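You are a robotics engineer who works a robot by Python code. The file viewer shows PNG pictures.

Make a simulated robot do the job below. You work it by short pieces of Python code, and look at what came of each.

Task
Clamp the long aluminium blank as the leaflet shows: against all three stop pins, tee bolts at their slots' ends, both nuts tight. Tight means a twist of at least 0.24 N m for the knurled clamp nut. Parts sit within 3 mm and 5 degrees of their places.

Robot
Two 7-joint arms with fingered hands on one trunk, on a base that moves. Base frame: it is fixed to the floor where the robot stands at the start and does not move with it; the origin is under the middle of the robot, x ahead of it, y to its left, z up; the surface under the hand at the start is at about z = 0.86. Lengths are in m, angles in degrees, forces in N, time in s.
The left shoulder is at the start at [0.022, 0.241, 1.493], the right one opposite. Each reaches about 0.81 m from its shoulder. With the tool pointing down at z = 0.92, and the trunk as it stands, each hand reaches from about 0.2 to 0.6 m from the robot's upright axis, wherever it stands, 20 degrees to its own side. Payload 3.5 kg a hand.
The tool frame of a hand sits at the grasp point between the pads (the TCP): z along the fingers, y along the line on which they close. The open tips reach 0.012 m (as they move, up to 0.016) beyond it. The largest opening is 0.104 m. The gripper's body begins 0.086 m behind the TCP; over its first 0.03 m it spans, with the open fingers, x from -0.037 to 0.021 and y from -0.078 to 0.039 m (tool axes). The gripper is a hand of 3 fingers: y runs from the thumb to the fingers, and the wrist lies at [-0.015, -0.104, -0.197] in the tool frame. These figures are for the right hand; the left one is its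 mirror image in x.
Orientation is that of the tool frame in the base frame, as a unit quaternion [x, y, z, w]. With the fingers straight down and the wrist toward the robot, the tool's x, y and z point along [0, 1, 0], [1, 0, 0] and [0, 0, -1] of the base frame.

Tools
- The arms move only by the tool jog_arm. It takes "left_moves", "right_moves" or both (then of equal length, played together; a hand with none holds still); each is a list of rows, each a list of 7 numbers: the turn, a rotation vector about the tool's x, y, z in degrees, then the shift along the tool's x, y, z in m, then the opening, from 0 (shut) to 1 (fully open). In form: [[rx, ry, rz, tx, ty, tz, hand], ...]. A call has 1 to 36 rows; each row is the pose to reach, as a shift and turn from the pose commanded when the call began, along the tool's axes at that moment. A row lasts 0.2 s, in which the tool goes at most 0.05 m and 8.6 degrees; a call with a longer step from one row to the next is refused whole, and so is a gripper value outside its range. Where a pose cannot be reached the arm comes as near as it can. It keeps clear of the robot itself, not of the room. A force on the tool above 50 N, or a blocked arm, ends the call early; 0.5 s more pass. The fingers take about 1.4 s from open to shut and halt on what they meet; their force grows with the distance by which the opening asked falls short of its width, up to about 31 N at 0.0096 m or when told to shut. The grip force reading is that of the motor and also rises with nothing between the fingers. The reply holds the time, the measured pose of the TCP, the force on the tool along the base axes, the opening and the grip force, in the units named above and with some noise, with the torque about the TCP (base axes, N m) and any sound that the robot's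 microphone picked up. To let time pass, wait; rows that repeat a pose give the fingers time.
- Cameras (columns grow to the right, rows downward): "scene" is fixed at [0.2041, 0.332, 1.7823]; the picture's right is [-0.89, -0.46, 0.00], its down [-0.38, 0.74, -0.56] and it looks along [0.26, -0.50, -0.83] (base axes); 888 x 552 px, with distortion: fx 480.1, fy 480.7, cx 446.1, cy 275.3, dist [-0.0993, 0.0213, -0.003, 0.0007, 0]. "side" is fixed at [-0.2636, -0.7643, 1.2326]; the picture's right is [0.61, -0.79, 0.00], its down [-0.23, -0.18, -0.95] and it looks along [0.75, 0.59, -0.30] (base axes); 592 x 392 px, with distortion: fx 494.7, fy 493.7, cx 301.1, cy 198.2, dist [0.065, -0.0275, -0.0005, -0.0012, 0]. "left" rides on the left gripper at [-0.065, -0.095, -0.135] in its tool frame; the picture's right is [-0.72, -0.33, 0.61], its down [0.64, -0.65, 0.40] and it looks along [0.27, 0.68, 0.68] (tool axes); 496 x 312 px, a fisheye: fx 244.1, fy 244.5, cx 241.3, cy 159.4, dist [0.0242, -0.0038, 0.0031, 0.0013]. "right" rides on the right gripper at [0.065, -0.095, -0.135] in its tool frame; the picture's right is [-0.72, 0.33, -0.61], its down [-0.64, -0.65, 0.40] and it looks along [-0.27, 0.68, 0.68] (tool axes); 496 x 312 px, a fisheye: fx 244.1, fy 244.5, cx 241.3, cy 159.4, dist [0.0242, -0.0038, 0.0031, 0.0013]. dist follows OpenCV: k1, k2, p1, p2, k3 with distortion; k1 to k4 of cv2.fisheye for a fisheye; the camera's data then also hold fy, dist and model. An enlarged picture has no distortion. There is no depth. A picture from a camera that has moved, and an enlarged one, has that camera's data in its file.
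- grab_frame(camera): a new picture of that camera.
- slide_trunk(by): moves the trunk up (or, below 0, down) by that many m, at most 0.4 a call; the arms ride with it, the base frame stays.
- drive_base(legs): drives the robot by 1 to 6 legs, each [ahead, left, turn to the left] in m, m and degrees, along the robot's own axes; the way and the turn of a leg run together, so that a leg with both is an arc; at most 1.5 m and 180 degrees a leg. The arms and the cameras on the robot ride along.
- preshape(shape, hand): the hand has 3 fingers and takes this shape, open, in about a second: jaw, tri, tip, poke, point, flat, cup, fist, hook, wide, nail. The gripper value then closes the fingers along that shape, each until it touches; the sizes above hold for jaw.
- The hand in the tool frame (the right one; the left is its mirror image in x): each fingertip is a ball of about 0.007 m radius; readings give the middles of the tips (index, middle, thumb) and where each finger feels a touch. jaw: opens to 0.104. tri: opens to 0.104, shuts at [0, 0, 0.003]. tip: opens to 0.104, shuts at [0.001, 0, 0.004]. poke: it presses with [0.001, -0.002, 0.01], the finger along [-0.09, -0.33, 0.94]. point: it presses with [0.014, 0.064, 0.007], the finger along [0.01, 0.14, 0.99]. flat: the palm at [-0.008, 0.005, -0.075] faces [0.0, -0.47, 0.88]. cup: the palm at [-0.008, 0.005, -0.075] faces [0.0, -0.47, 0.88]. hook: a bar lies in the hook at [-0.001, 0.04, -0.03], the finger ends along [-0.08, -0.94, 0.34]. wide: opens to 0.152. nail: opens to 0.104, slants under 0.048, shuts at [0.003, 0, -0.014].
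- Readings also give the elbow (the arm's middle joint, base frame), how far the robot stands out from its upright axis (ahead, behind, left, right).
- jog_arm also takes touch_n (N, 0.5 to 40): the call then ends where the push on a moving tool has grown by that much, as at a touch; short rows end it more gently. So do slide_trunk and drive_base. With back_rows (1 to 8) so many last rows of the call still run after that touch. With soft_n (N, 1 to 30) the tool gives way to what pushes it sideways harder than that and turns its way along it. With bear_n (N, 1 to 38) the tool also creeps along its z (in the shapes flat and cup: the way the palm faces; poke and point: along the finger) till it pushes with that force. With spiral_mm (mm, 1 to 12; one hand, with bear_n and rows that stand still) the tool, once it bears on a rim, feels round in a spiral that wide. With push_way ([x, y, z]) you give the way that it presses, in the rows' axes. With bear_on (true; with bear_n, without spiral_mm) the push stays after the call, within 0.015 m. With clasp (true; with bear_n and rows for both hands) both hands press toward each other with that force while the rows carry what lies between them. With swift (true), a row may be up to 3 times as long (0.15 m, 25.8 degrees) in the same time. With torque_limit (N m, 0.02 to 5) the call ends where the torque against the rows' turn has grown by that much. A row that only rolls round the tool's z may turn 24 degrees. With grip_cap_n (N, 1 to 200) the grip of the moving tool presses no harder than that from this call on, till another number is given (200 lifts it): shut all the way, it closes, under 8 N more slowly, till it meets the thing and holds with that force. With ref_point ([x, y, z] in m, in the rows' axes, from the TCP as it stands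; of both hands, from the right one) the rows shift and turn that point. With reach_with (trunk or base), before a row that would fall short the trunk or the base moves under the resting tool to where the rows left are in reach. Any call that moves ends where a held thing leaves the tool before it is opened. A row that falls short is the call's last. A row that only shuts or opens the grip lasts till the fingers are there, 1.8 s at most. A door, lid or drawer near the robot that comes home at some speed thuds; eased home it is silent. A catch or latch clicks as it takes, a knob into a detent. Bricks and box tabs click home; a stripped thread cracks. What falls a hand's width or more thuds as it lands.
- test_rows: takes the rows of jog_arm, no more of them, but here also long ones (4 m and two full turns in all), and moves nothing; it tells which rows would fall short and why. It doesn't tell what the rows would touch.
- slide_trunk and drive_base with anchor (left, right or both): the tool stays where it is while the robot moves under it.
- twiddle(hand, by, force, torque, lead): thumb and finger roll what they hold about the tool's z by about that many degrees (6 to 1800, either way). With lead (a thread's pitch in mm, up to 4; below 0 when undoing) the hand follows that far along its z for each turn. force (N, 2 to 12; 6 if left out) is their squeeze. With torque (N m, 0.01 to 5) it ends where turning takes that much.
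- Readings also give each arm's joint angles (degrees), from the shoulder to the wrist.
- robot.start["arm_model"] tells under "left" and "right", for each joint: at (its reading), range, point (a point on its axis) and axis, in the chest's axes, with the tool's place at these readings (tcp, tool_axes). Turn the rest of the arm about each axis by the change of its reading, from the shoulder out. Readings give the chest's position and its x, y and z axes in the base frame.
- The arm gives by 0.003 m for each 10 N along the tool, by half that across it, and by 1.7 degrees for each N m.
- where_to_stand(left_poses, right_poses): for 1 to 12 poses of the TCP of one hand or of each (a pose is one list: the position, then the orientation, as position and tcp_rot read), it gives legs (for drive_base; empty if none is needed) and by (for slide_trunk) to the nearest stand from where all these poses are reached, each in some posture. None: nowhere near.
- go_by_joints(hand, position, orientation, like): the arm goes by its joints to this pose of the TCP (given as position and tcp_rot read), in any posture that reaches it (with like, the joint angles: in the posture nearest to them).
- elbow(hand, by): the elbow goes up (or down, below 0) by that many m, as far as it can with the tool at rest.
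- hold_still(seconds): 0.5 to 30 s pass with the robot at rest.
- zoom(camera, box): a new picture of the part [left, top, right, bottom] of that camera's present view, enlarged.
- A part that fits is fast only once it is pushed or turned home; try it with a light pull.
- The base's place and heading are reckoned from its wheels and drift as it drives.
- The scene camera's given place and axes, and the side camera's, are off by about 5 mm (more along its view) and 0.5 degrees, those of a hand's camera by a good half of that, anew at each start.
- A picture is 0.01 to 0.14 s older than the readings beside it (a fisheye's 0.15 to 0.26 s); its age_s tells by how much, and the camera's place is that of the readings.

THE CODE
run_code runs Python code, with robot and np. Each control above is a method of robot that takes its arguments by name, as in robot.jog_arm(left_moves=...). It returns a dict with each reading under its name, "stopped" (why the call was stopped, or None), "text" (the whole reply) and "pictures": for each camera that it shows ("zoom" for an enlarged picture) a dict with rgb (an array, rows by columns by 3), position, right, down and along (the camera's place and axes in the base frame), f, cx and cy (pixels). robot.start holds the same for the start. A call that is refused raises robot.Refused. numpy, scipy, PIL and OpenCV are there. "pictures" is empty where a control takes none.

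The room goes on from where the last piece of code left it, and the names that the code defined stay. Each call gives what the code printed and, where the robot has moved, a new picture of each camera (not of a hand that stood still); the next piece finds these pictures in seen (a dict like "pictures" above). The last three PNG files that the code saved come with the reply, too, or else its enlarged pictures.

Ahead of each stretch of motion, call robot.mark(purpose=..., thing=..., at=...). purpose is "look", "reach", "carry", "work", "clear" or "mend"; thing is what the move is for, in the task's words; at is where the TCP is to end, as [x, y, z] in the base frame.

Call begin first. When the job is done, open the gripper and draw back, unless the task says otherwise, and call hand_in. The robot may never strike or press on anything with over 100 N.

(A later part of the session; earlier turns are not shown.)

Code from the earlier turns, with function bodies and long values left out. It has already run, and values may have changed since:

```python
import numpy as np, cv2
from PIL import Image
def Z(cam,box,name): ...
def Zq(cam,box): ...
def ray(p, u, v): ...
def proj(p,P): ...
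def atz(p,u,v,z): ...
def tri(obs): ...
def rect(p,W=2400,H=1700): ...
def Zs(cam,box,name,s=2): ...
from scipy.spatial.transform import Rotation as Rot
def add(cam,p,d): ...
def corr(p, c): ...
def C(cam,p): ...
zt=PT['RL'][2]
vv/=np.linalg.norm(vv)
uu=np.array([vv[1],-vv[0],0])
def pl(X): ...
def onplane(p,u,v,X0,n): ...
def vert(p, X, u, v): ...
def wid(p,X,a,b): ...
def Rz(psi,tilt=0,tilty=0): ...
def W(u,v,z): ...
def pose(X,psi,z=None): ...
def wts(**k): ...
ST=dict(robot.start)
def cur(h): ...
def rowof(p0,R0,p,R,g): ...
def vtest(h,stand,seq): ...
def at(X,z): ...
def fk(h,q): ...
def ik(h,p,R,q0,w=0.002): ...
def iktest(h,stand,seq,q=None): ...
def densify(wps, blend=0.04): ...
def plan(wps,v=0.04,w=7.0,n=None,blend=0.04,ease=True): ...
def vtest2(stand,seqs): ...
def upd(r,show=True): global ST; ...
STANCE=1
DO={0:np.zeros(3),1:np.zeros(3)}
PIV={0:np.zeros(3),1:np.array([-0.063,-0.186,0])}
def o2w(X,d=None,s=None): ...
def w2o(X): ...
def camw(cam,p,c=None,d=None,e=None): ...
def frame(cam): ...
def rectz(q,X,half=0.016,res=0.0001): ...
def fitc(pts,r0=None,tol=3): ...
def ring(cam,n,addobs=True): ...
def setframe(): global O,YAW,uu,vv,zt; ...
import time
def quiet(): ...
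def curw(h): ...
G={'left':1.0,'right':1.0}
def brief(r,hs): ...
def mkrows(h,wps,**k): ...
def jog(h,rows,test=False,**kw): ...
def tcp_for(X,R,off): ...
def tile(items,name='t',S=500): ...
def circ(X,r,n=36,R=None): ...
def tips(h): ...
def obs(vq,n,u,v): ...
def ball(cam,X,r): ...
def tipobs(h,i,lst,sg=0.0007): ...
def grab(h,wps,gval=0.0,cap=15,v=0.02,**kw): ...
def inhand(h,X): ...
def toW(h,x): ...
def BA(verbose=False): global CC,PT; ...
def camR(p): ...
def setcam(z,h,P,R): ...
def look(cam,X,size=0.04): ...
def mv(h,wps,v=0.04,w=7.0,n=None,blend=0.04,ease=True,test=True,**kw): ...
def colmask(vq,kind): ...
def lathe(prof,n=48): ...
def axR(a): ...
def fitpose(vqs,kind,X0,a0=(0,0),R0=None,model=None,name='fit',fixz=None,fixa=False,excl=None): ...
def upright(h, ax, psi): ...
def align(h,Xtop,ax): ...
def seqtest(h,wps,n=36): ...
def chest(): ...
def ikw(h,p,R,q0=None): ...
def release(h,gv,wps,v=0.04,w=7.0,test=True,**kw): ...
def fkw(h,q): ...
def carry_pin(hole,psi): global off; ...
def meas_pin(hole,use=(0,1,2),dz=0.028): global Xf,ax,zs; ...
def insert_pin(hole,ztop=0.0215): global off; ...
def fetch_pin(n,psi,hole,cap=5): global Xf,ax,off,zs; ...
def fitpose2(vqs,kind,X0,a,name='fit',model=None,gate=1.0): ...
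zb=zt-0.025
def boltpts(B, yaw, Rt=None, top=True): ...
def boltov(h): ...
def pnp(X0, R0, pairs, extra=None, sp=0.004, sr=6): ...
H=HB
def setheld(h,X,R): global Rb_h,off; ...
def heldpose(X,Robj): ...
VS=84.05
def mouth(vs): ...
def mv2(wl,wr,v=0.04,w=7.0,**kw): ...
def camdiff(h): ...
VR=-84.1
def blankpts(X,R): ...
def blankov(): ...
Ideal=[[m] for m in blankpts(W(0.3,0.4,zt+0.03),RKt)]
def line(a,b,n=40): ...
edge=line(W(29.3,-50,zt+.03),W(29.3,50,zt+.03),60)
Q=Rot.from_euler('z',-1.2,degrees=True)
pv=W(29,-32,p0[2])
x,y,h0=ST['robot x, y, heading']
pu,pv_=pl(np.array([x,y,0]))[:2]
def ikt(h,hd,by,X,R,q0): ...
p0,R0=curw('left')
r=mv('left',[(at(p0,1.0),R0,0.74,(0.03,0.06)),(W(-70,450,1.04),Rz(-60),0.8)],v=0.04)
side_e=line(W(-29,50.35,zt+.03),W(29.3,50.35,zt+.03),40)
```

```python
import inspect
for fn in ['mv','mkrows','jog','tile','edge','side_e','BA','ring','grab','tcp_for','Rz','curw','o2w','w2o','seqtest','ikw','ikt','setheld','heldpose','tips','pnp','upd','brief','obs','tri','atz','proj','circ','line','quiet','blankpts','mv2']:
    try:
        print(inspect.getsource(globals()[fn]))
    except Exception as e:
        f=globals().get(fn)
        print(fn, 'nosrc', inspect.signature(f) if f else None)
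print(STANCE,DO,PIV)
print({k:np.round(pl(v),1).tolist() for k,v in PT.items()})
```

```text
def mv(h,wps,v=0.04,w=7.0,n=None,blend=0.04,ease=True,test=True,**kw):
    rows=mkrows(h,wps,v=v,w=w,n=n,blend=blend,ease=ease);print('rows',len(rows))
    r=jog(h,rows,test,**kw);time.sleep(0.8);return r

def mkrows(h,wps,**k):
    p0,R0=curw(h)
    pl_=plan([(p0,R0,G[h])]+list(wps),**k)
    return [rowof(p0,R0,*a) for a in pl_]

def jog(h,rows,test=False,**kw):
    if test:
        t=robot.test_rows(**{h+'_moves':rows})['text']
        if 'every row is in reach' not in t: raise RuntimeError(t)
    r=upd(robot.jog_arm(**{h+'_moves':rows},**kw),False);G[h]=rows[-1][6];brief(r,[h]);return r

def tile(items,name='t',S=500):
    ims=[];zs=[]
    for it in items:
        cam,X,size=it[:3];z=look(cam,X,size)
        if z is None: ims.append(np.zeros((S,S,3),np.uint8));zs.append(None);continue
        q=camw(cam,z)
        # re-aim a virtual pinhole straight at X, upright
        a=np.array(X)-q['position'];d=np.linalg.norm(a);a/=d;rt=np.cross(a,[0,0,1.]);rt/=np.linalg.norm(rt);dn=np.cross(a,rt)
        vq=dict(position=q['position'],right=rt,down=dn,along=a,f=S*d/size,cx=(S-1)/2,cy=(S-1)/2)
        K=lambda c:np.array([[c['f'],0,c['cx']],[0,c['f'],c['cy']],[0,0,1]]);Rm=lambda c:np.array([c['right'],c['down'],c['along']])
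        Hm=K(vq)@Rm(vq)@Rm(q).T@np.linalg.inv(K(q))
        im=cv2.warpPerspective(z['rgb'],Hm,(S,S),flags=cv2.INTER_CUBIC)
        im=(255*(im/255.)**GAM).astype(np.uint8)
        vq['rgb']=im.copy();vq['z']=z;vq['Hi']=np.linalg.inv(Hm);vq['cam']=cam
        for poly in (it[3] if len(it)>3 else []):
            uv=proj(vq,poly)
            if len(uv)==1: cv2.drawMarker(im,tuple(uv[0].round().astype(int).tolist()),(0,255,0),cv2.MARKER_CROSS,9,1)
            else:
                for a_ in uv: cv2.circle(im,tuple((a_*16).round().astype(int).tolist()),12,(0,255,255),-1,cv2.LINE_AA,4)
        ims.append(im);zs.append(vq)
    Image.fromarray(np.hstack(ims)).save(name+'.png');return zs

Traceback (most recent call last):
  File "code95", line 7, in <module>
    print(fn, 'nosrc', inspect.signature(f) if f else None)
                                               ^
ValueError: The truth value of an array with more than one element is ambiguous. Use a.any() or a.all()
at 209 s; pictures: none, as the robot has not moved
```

```python
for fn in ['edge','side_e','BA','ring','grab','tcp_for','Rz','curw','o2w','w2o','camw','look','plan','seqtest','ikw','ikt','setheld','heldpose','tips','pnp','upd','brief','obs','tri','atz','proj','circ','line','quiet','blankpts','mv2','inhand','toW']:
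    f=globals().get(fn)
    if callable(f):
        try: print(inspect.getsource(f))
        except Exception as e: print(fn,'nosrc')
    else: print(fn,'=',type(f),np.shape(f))
print(STANCE,DO,PIV)
print({k:np.round(pl(v),1).tolist() for k,v in PT.items()})
```

```text
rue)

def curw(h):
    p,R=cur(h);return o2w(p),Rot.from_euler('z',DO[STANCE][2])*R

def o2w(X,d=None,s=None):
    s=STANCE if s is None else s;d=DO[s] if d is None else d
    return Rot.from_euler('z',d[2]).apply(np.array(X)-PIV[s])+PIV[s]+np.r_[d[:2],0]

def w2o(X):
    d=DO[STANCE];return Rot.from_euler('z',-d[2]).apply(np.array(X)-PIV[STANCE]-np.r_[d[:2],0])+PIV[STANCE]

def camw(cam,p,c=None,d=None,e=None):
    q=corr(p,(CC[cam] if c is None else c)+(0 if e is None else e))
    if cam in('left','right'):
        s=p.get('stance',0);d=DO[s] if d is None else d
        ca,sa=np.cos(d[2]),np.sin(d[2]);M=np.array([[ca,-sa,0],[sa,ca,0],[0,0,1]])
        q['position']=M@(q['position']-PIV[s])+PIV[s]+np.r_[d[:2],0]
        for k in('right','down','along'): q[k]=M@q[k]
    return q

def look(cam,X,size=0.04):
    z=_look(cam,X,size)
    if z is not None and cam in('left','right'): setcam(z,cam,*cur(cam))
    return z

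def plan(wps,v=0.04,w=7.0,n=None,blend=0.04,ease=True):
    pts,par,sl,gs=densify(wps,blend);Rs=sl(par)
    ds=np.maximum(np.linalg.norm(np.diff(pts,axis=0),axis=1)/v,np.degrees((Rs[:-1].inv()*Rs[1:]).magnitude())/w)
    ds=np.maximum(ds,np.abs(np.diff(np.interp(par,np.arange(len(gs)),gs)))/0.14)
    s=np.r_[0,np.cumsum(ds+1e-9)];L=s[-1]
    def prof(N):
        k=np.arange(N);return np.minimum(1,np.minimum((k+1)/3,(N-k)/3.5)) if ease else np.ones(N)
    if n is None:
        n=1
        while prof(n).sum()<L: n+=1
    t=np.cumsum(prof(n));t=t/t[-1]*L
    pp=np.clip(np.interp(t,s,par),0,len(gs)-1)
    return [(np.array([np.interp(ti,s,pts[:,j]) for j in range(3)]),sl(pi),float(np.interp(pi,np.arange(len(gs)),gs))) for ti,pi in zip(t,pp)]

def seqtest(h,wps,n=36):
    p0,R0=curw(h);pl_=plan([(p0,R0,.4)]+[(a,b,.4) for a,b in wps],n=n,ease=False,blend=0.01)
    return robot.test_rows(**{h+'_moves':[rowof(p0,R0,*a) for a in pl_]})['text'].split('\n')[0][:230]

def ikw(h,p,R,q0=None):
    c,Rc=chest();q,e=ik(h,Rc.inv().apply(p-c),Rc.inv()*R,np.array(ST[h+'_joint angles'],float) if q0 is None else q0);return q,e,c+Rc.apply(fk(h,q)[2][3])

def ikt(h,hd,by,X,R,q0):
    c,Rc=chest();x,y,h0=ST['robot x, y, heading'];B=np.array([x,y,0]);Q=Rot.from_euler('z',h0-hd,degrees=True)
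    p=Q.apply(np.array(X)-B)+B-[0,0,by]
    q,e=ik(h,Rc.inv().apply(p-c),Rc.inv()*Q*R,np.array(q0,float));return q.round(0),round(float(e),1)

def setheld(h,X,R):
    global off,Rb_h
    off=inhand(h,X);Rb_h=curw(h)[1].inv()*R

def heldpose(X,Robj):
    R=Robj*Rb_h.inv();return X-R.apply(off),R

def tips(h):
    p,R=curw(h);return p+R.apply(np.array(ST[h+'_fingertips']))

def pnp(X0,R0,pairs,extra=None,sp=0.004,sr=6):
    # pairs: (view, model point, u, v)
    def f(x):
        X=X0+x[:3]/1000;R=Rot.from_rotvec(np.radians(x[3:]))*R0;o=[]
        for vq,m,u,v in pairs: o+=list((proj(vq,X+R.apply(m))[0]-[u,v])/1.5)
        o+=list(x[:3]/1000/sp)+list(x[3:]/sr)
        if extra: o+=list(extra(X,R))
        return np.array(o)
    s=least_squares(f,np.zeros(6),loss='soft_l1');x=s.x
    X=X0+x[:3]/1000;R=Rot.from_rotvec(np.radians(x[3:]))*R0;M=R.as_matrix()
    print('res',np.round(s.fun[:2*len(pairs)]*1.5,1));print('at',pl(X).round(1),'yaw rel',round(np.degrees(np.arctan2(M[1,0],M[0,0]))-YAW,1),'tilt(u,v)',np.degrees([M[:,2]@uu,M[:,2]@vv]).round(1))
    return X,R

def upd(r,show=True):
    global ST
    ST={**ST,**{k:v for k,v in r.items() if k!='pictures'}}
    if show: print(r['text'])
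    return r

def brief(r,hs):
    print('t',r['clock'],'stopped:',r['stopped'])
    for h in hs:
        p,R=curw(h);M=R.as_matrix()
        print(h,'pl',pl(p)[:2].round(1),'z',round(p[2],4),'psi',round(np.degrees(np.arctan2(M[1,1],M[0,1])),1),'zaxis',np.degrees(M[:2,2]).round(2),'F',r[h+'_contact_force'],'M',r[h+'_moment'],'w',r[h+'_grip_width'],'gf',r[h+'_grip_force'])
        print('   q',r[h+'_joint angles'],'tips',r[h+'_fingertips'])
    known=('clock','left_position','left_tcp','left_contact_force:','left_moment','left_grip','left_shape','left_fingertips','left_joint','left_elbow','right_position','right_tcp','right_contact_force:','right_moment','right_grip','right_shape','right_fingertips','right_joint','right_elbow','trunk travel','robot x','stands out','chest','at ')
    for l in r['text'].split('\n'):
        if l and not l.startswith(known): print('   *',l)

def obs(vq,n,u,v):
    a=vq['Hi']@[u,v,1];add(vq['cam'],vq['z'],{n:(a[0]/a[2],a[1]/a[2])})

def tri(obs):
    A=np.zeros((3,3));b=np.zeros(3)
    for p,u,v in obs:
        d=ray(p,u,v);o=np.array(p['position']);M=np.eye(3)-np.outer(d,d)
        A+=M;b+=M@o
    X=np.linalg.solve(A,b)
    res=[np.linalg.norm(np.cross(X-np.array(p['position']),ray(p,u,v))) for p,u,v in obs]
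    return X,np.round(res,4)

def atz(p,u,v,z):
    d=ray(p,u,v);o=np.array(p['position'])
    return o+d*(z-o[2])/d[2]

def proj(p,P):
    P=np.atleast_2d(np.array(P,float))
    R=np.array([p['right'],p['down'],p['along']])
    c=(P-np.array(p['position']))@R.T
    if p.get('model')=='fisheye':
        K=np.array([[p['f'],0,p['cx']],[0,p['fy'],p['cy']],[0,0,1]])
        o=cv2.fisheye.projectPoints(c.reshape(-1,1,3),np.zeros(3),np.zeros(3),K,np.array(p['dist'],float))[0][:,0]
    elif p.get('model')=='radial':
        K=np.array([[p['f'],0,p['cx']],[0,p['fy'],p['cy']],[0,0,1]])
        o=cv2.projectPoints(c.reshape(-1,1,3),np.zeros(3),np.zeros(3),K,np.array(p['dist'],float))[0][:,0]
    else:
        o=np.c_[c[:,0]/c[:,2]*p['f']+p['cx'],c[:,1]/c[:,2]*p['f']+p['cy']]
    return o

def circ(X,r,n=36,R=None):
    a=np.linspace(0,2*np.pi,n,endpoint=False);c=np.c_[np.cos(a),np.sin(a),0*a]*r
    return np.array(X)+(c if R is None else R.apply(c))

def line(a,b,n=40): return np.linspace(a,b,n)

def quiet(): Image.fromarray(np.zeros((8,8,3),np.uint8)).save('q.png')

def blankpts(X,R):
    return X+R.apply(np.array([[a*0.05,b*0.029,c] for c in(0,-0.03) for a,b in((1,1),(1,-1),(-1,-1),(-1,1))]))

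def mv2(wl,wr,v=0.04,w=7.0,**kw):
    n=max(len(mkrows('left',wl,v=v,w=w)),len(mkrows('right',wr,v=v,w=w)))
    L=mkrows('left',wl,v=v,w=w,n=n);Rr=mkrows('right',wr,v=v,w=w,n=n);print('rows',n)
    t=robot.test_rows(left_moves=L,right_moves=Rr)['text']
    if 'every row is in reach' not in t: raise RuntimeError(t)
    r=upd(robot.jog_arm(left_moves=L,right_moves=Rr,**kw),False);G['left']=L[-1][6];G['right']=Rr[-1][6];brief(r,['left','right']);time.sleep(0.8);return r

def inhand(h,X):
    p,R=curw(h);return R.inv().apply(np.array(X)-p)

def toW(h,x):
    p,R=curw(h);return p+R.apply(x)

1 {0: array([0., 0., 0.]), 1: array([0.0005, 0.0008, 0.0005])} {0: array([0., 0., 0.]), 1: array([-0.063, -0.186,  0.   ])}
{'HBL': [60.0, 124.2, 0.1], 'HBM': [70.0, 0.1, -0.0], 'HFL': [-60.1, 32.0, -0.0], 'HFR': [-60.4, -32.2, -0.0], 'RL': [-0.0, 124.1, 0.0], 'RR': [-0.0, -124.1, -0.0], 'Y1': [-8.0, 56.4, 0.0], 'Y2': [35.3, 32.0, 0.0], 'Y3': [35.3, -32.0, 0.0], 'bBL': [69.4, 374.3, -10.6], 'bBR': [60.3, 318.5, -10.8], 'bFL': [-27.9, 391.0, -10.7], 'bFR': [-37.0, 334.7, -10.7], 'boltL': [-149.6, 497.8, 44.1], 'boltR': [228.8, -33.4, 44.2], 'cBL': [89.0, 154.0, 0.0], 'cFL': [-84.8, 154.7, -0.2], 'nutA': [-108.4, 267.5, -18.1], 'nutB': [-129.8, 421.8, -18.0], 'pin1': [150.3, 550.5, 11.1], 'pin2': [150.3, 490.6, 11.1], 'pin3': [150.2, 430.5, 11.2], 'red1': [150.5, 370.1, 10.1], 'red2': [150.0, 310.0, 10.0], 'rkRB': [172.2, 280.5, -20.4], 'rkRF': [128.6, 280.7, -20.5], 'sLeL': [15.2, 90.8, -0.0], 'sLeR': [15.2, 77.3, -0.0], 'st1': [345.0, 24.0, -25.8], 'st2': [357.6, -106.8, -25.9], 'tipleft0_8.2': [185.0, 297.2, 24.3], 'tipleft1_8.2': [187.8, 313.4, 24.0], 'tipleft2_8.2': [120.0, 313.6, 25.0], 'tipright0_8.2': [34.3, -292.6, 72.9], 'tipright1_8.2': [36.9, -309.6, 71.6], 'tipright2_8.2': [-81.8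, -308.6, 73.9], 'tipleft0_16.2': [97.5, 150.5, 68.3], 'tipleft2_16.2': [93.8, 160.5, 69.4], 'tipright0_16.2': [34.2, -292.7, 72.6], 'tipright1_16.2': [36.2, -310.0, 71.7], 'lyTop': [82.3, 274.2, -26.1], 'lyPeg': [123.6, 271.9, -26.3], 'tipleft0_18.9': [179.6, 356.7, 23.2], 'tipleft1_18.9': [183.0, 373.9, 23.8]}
at 209 s; pictures: none, as the robot has not moved
```

```python
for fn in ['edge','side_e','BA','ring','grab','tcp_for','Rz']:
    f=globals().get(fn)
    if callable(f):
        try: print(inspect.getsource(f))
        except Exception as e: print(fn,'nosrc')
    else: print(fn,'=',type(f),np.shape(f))
a=robot.grab_frame(camera='scene')['pictures']['scene']['rgb'];Image.fromarray(a).resize((1776,1104),Image.BICUBIC).save('a.png')
b=robot.grab_frame(camera='side')['pictures']['side']['rgb'];Image.fromarray(b).resize((1184,784),Image.BICUBIC).save('b.png')
c=robot.grab_frame(camera='right')['pictures']['right']['rgb'];d=robot.grab_frame(camera='left')['pictures']['left']['rgb'];Image.fromarray(np.hstack([d,c])).resize((1984,624),Image.BICUBIC).save('c.png')
```

```text
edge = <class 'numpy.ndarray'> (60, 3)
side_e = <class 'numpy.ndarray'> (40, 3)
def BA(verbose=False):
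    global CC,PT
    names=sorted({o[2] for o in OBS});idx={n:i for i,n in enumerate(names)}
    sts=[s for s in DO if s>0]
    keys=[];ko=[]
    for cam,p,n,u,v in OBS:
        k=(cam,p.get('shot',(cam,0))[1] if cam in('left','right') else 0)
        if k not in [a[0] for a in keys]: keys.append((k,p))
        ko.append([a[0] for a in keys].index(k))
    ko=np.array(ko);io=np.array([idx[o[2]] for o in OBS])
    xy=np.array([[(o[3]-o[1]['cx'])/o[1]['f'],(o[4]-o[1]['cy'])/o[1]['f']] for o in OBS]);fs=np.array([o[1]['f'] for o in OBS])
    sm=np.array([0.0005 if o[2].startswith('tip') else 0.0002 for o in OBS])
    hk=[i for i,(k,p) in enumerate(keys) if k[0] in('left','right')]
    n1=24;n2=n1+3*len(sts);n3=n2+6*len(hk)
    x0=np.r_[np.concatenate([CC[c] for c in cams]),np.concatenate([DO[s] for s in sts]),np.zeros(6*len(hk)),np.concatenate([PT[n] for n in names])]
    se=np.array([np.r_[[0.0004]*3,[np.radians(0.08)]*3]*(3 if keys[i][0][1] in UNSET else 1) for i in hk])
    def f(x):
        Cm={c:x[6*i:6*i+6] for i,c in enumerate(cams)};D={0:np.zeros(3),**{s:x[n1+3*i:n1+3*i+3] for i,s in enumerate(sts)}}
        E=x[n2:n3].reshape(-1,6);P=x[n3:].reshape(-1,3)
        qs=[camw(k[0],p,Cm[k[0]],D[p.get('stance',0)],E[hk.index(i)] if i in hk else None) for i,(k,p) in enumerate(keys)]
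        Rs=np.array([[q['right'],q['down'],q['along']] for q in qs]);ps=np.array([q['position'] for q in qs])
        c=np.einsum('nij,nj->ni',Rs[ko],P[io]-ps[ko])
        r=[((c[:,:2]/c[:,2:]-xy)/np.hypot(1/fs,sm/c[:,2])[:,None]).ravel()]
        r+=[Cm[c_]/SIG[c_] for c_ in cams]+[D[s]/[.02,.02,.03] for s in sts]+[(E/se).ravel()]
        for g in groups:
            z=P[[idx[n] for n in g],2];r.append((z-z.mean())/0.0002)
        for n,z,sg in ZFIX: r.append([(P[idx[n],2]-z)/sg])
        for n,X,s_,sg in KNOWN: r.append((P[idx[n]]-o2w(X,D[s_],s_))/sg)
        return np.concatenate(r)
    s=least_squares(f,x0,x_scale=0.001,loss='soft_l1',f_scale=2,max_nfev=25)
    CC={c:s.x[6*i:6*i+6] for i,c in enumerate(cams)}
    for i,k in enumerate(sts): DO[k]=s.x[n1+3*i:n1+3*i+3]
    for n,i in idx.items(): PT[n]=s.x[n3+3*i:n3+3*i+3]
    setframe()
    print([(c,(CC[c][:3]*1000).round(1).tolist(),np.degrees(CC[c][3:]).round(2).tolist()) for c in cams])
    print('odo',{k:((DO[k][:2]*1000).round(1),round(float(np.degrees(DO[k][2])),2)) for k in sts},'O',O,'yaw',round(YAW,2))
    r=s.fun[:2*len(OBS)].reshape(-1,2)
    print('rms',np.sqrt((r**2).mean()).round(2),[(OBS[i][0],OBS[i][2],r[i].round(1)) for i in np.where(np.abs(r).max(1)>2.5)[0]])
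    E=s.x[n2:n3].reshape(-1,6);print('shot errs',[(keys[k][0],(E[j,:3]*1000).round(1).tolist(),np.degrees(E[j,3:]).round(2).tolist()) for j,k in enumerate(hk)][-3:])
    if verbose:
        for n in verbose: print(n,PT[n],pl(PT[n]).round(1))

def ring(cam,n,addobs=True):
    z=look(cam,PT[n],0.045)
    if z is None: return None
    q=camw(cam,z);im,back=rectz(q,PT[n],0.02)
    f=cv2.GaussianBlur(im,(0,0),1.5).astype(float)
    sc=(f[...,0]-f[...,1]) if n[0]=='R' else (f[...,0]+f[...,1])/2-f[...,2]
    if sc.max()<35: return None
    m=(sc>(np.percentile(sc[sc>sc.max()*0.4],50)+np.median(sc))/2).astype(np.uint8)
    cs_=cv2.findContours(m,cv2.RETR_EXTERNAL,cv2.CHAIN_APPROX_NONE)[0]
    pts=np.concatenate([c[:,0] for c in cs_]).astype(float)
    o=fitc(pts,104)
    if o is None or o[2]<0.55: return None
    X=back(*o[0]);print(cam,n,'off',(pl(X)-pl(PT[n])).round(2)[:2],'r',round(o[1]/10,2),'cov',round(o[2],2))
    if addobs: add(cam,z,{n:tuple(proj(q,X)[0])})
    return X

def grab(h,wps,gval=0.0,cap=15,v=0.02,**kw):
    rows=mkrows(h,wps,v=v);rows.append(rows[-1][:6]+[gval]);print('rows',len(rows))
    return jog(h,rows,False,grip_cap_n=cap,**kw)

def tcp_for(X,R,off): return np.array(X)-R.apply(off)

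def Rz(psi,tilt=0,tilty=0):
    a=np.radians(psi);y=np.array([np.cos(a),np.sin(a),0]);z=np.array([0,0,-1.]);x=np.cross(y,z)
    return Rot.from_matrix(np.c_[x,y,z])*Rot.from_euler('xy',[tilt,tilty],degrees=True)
at 213 s; pictures: a.png, b.png, c.png
```

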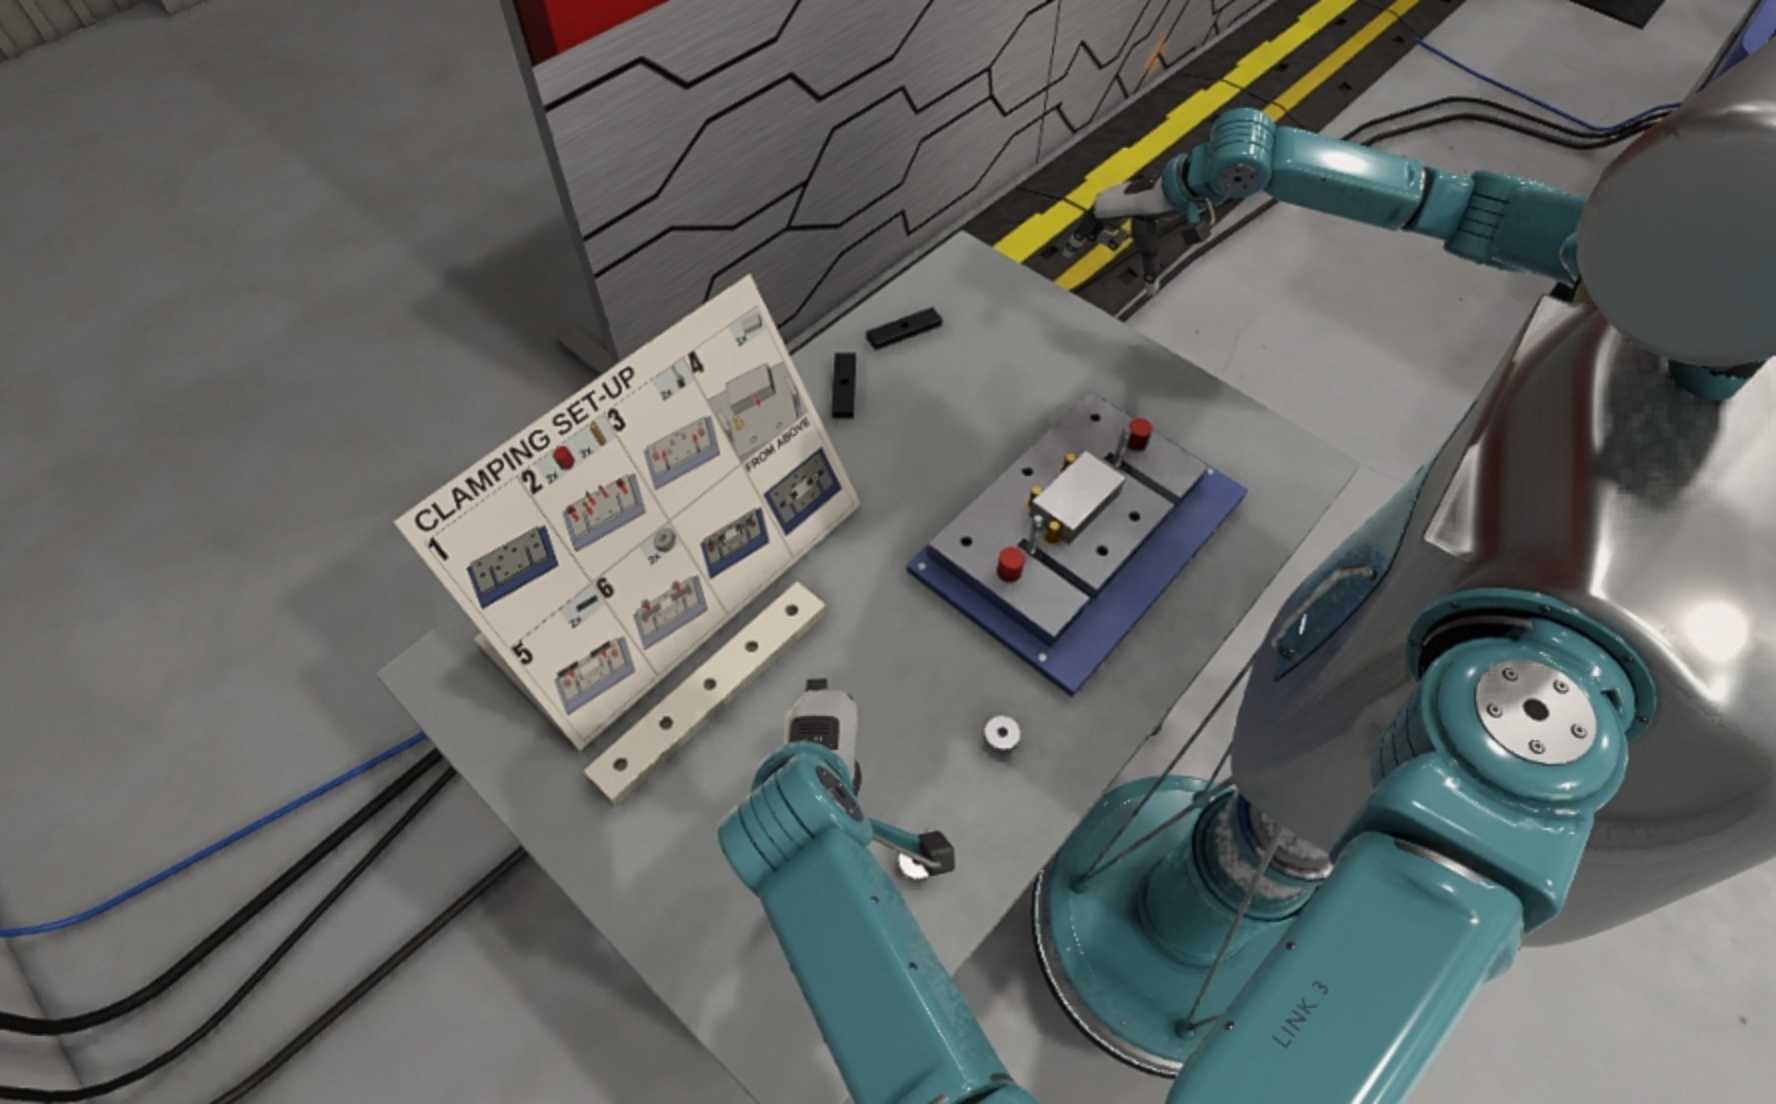

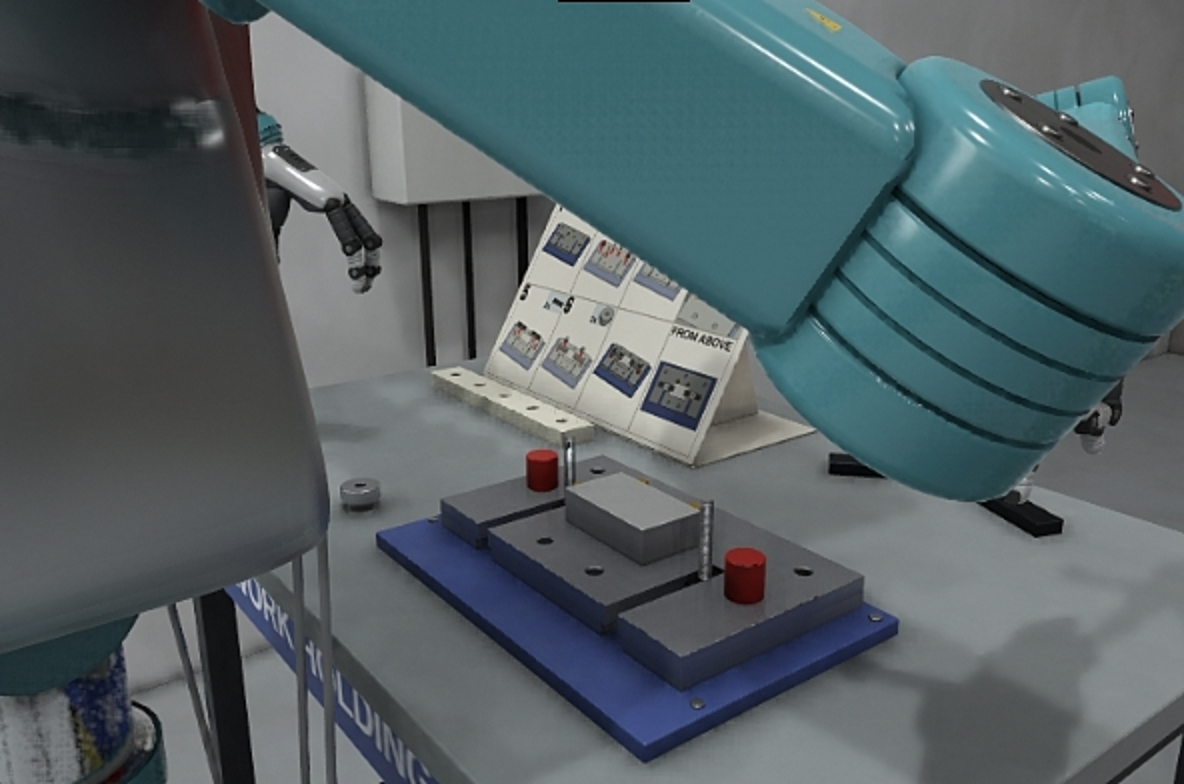

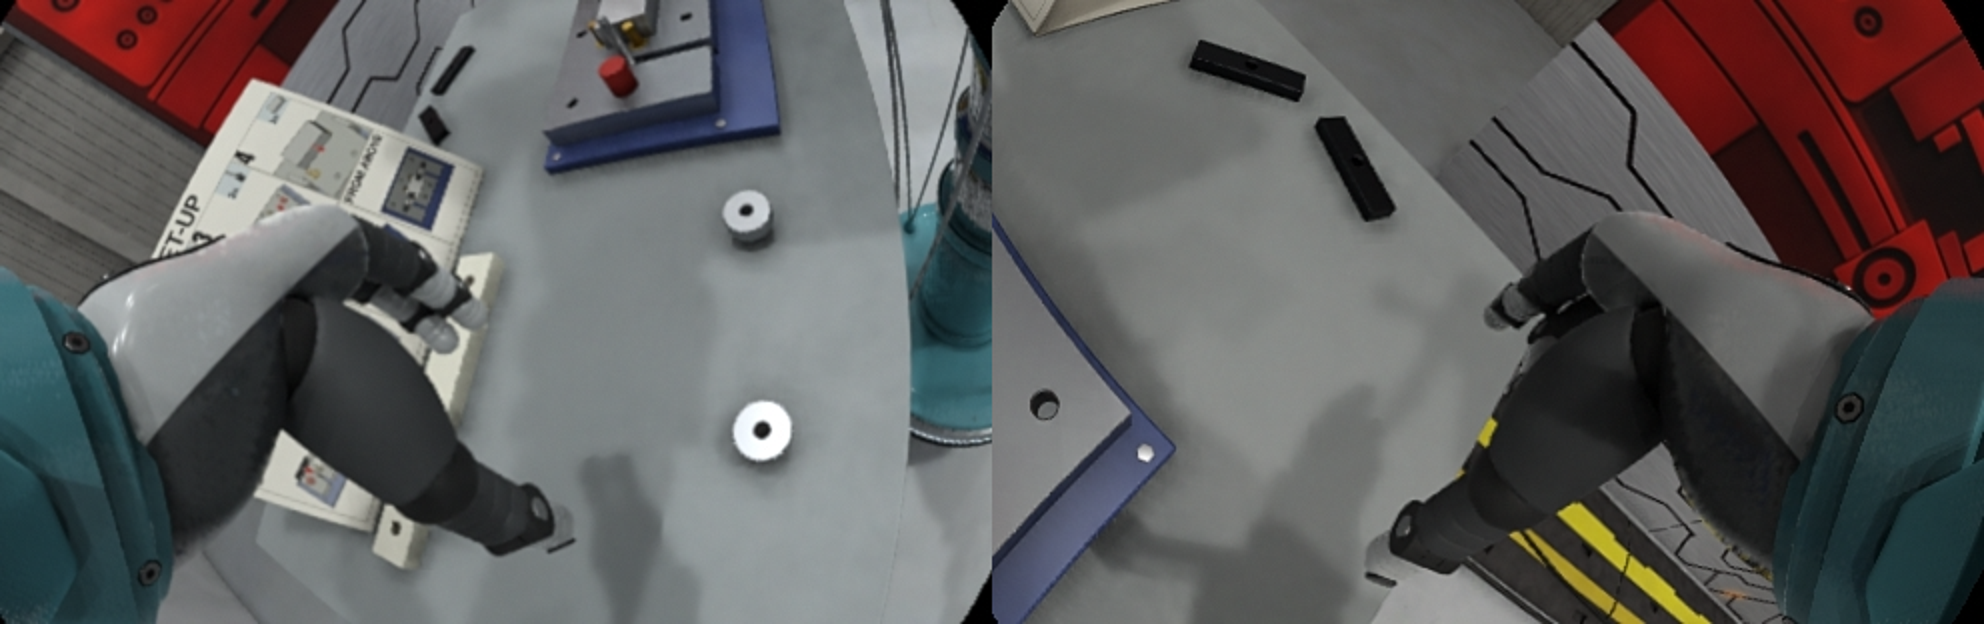

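```python
GAM=0.75
print(pl(edge[0]),pl(edge[-1]),pl(side_e[0]),pl(side_e[-1]))
zs=tile([('scene',W(30,-32,zt+0.028),0.04,[edge]),('scene',W(30,32,zt+0.028),0.04,[edge]),('scene',W(-8,51,zt+0.028),0.04,[side_e])],'t',S=560)
brief(ST,['right']) if 'text' in ST else None
R=Rz(YAW+25)
th=np.array([0,-0.060,0.002])
P=tcp_for(W(-43,-26,0.9215),R,th);print(pl(P),P)
print(seqtest('right',[(at(P,0.985),R),(P,R)]))
print(ikw('right',P,R)[:2])
for X in (W(150,0,0.975),W(200,10,0.96),W(230,15,0.95)):
    print(ikw('right',X,Rz(20))[:2],ikt('right',18,0,X,Rz(20),ST['right_joint angles']),ikt('right',18,-0.06,X,Rz(20),ST['right_joint angles']))
print(ikt('right',18,-0.06,at(PT['st1'],0.872),Rz(27.1),ST['right_joint angles']),ikt('right',18,0,at(PT['st1'],0.872),Rz(27.1),ST['right_joint angles']))
```

```text
[ 29.3 -50.   30. ] [29.3 50.  30. ] [-29.    50.35  30.  ] [29.3  50.35 30.  ]
t 205.1 stopped: None
right pl [ 148.7 -249.4] z 1.0016 psi -7.7 zaxis [0.5  0.13] F [-0.5, 0.3, -0.2] M [0.05, 0.01, -0.01] w 0.0963 gf 0.1
   q [33.5, 52.2, -34.1, 96.4, 43.0, -61.7, 26.5] tips [[0.0002, 0.057, 0.0027], [-0.0083, -0.0026, -0.0465], [-0.0006, -0.0592, 0.002]]
   * left joints allow a turn about the tool's z of: [160.0, -170.0]
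[11.3785 -0.6429 23.1957] [ 0.3209 -0.3461  0.9235]
every row is in reach
(array([ 26.0983,  29.7688, -55.3475, 112.5298,  12.786 , -71.1109,  41.3698]), np.float64(0.00030350035998165674))
(array([ 48.7418,  24.9558, -54.8626,  85.1327,  39.56  , -61.3846,  17.0818]), np.float64(0.00014343010061795884)) (array([ 18.,  65., -34., 115.,  36., -56.,  43.]), 0.0) (array([ 25.,  71., -35., 121.,  44., -62.,  44.]), 0.0)
(array([ 53.8533,  16.9254, -54.6694,  65.4338,  43.469 , -54.7637,   7.4126]), np.float64(0.00025200233814401293)) (array([ 25.,  58., -36., 101.,  40., -54.,  32.]), 0.0) (array([ 31.,  63., -36., 107.,  46., -60.,  34.]), 0.0)
(array([ 57.9977,  10.5593, -54.2306,  49.3776,  47.6245, -49.4672,  -1.169 ]), np.float64(0.00051562157053082)) (array([ 29.,  54., -37.,  92.,  43., -52.,  26.]), 0.0) (array([ 34.,  59., -37.,  98.,  48., -59.,  28.]), 0.0)
(array([ 51.,  34., -31.,  40.,  60., -47., -25.]), 0.0) (array([ 58.,  25., -37.,  11.,  78., -34., -48.]), 4.5)
at 217 s; pictures: scene, side, t.png
```

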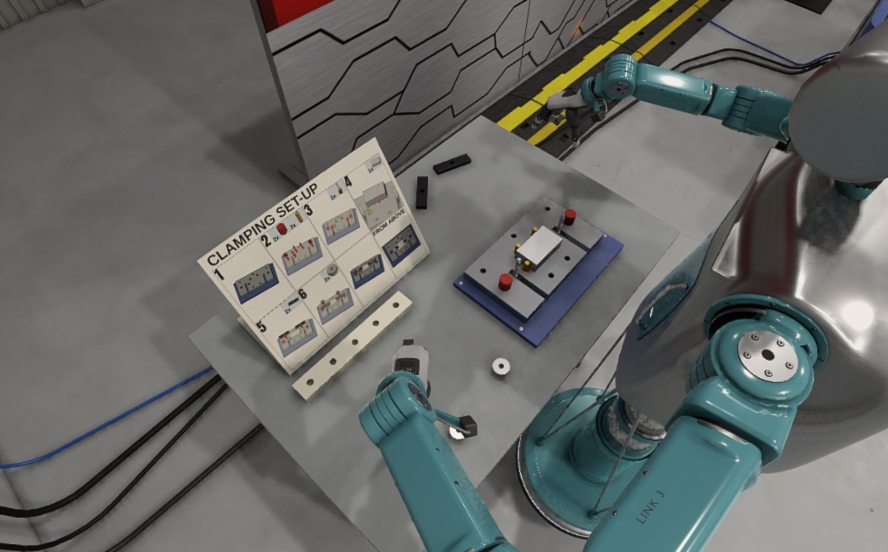

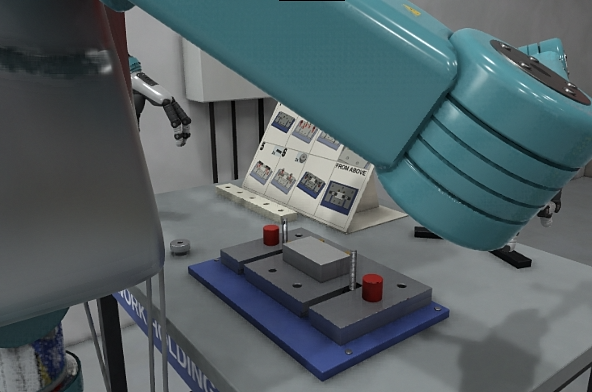

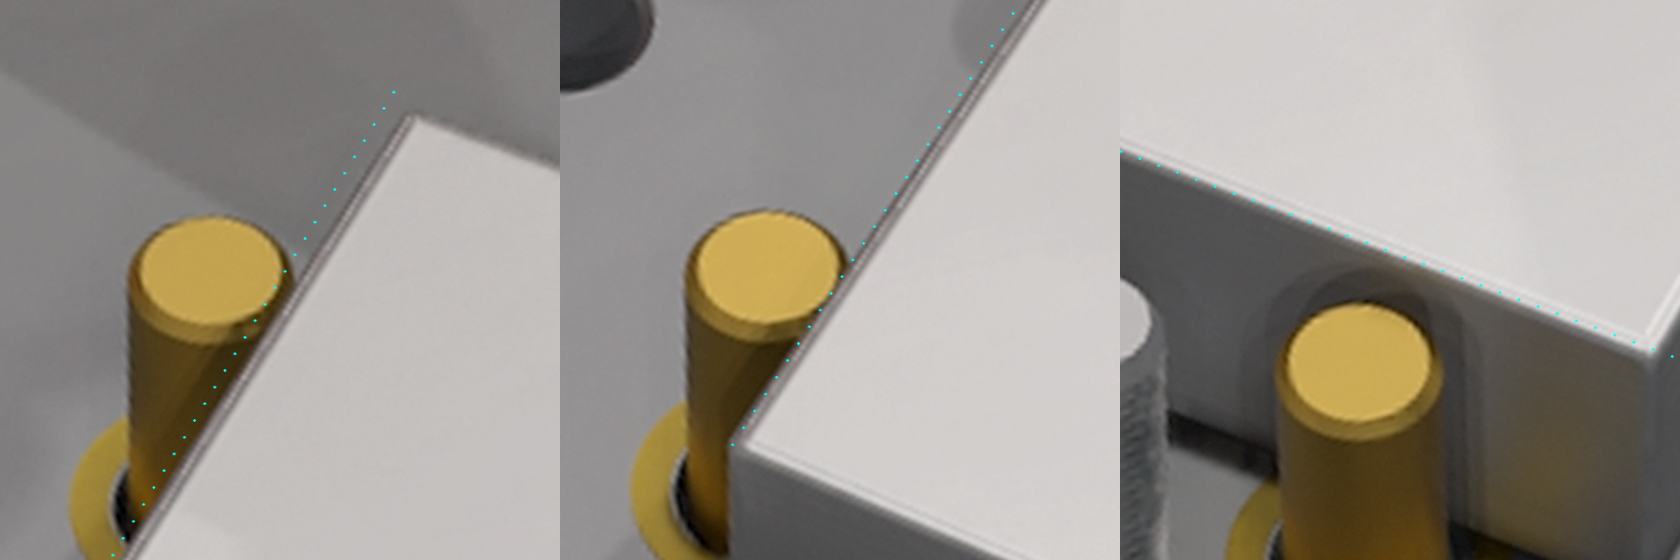

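```python
R=Rz(YAW+25)
P=tcp_for(W(-45,-27,0.9215),R,th)
robot.mark(purpose='reach',thing='long aluminium blank',at=w2o(P).tolist())
upd(robot.preshape(shape='jaw',hand='right'),False);G['right']=1.0
r=mv('right',[(at(P,0.99)-0.004*uu,R,1.0,0.04),(P,R,1.0)],v=0.035)
GAM=0.75
zs=tile([('scene',W(-30,-20,0.925),0.09,[tips('right')[2:3]]),('side',W(-30,-20,0.925),0.09,[tips('right')[2:3]]),('right',W(-30,-20,0.925),0.09,[tips('right')[2:3]])],'t',S=560)
print([pl(t).round(1) for t in tips('right')])
```

```text
rows 12
t 221.5 stopped: None
right pl [10.8 -1.5] z 0.9231 psi 10.0 zaxis [-0.34  0.13] F [0.8, -0.3, -0.3] M [-0.03, -0.02, 0.01] w 0.0963 gf 0.1
   q [25.3, 29.9, -54.6, 112.5, 12.8, -70.8, 40.9] tips [[0.0055, 0.059, 0.0036], [-0.0106, 0.0589, 0.0042], [-0.0006, -0.0592, 0.002]]
   * right joints allow a turn about the tool's z of: [80.0, -210.0]
[array([62. , 28.3, 18.9]), array([68.6, 13.6, 18.2]), array([-42.7, -27. ,  21.1])]
at 224 s; pictures: scene, right, side, t.png
```

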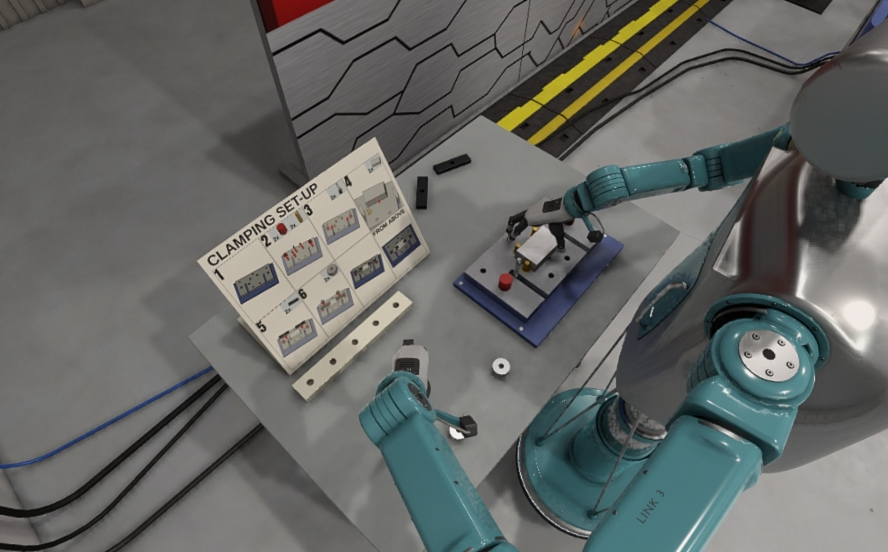

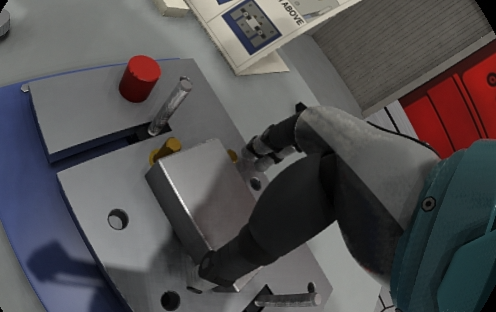

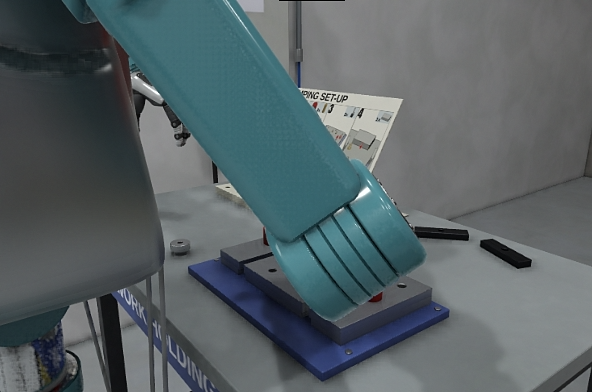

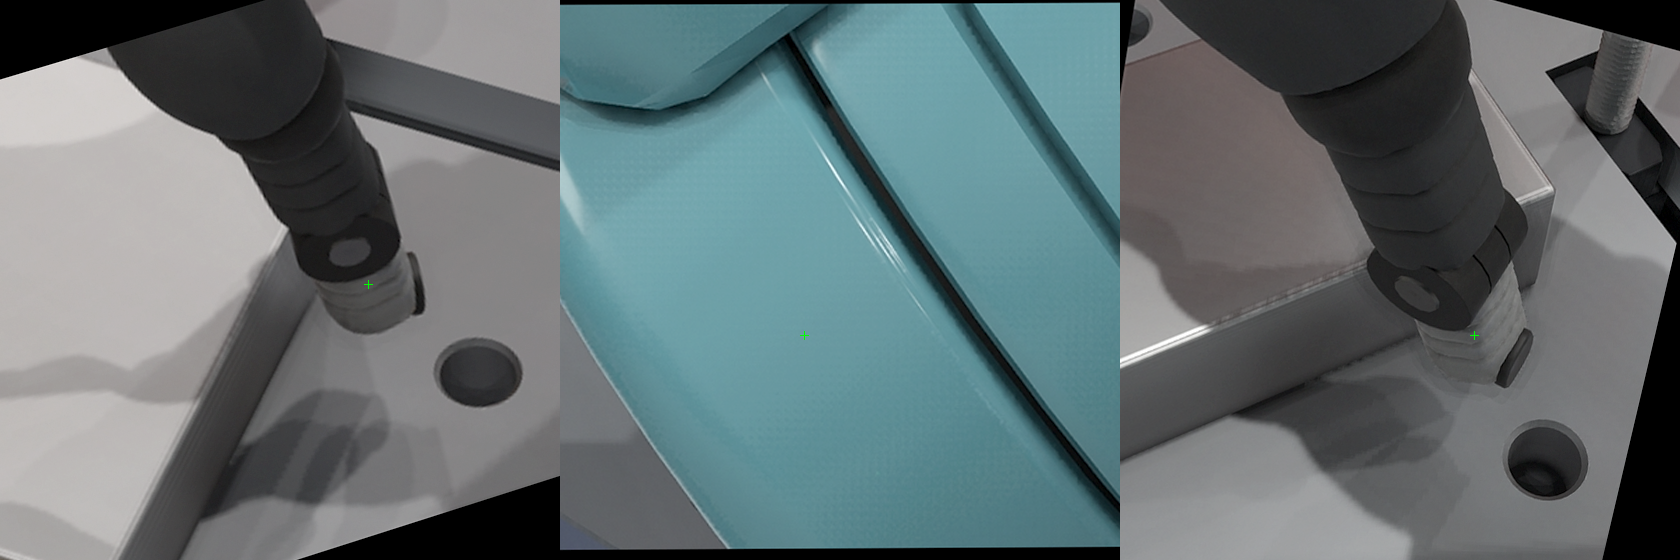

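```python
p,Rc_=curw('right')
d=np.cos(np.radians(26))*uu+np.sin(np.radians(26))*vv
robot.mark(purpose='work',thing='long aluminium blank',at=w2o(p+0.012*d).tolist())
rows=[rowof(p,Rc_,p+d*s,Rc_,1.0) for s in (0.002,0.004,0.0055,0.007,0.008,0.009,0.010,0.011,0.012,0.013,0.014,0.015,0.016)]
r=jog('right',rows,touch_n=5)
time.sleep(0.6)
zs=tile([('scene',W(30,-32,zt+0.028),0.04,[edge]),('scene',W(30,32,zt+0.028),0.04,[edge]),('scene',W(-8,51,zt+0.028),0.04,[side_e])],'t',S=560)
```

```text
t 227.9 stopped: stopped in row 12 (right hand): the force on the tool changed by as much as was asked; the commanded pose now lies on the row's line, as far along as the tool got
right pl [18.4  3.5] z 0.9232 psi 9.8 zaxis [-0.34  0.13] F [-4.3, -0.4, -0.6] M [-0.01, -0.03, -0.06] w 0.0929 gf 0.0
   q [26.4, 28.7, -54.5, 110.5, 13.4, -70.5, 40.2] tips [[0.0055, 0.059, 0.0036], [-0.0106, 0.0589, 0.0042], [0.0009, -0.0585, 0.0009]]
   * right_touch: [-, -, [-0.0021, -0.0519, -0.0059]]
   * right joints allow a turn about the tool's z of: [80.0, -210.0]
   * stopped in row 12 (right hand): the force on the tool changed by as much as was asked; the commanded pose now lies on the row's line, as far along as the tool got
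at 230 s; pictures: scene, right, side, t.png
```

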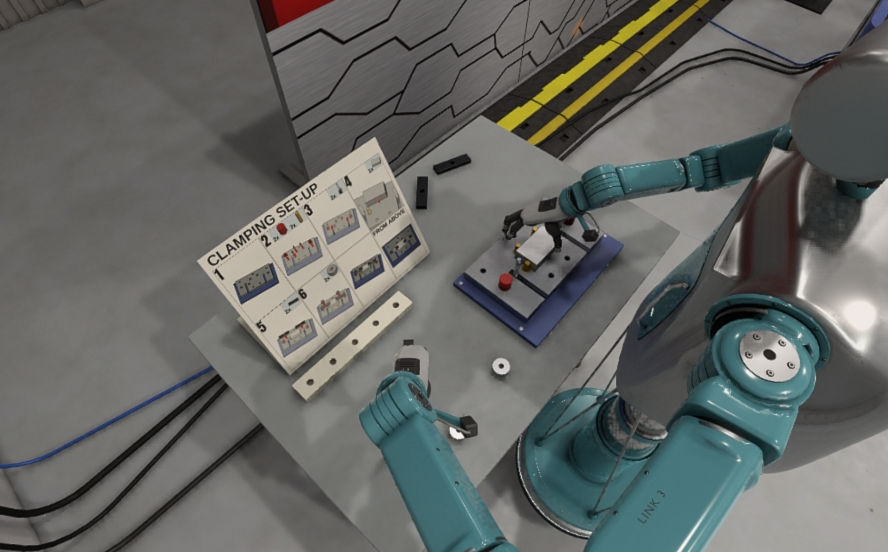

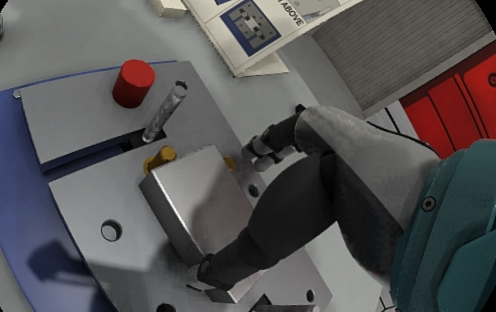

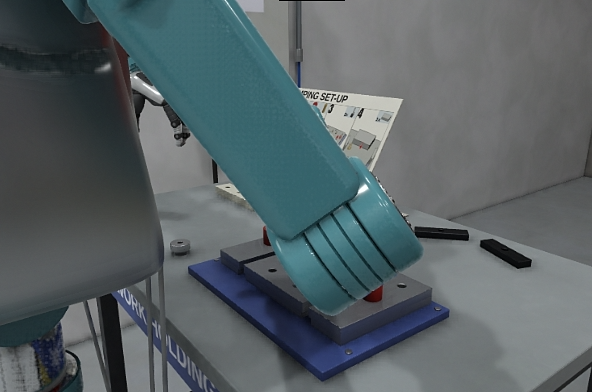

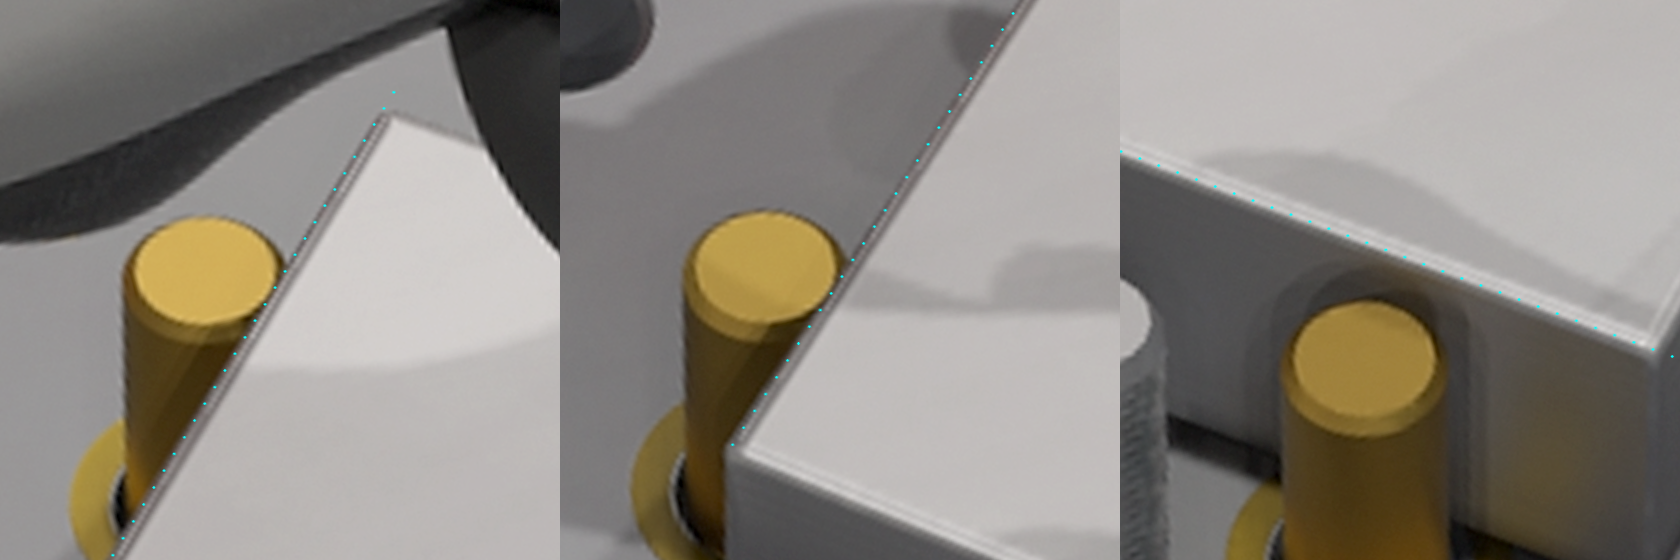

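```python
p,Rc_=curw('right')
Q=W(205,10,0.965)
robot.mark(purpose='reach',thing='first black strap',at=w2o(at(PT['st1'],0.87)).tolist())
r=mv('right',[(p-0.006*d,Rc_,1.0,0.002),(at(p-0.007*d,0.968),Rc_,1.0,0.02),(Q,Rz(22),0.6)],v=0.035)
print(ST['right_elbow'],ST['left_elbow'],[ (k,v) for k,v in ST.items() if 'stands' in k or 'trunk' in k or 'robot x' in k or 'chest' in k])
zs=tile([('scene',W(30,-32,zt+0.028),0.04,[edge]),('scene',W(30,32,zt+0.028),0.04,[edge]),('scene',W(-8,51,zt+0.028),0.04,[side_e])],'t',S=560)
```

```text
rows 10
t 233.1 stopped: None
right pl [206.2  10.9] z 0.9669 psi 22.2 zaxis [0.32 0.06] F [0.6, 0.2, -0.4] M [-0.05, -0.01, 0.0] w 0.0743 gf 0.0
   q [53.2, 15.4, -50.1, 63.4, 44.1, -55.8, 0.8] tips [[0.0065, 0.0528, 0.0048], [-0.0109, 0.0371, 0.0036], [-0.0002, -0.0399, 0.0033]]
   * right joints allow a turn about the tool's z of: [90.0, -40.0]
[0.1528, -0.5321, 1.1691] [0.0951, 0.3361, 1.3322] [('trunk travel left (down, up)', [-0.437, 0.317]), ('robot x, y, heading', [-0.0631, -0.1863, -9.9]), ('stands out', [0.672, 0.24, 0.602, 0.377]), ('chest position', [-0.0503, -0.19, 1.3438]), ('chest axes', [[0.9838, -0.174, -0.044], [0.1742, 0.9847, 0.0], [0.0433, -0.0076, 0.999]])]
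at 233 s; pictures: scene, right, side, t.png
```

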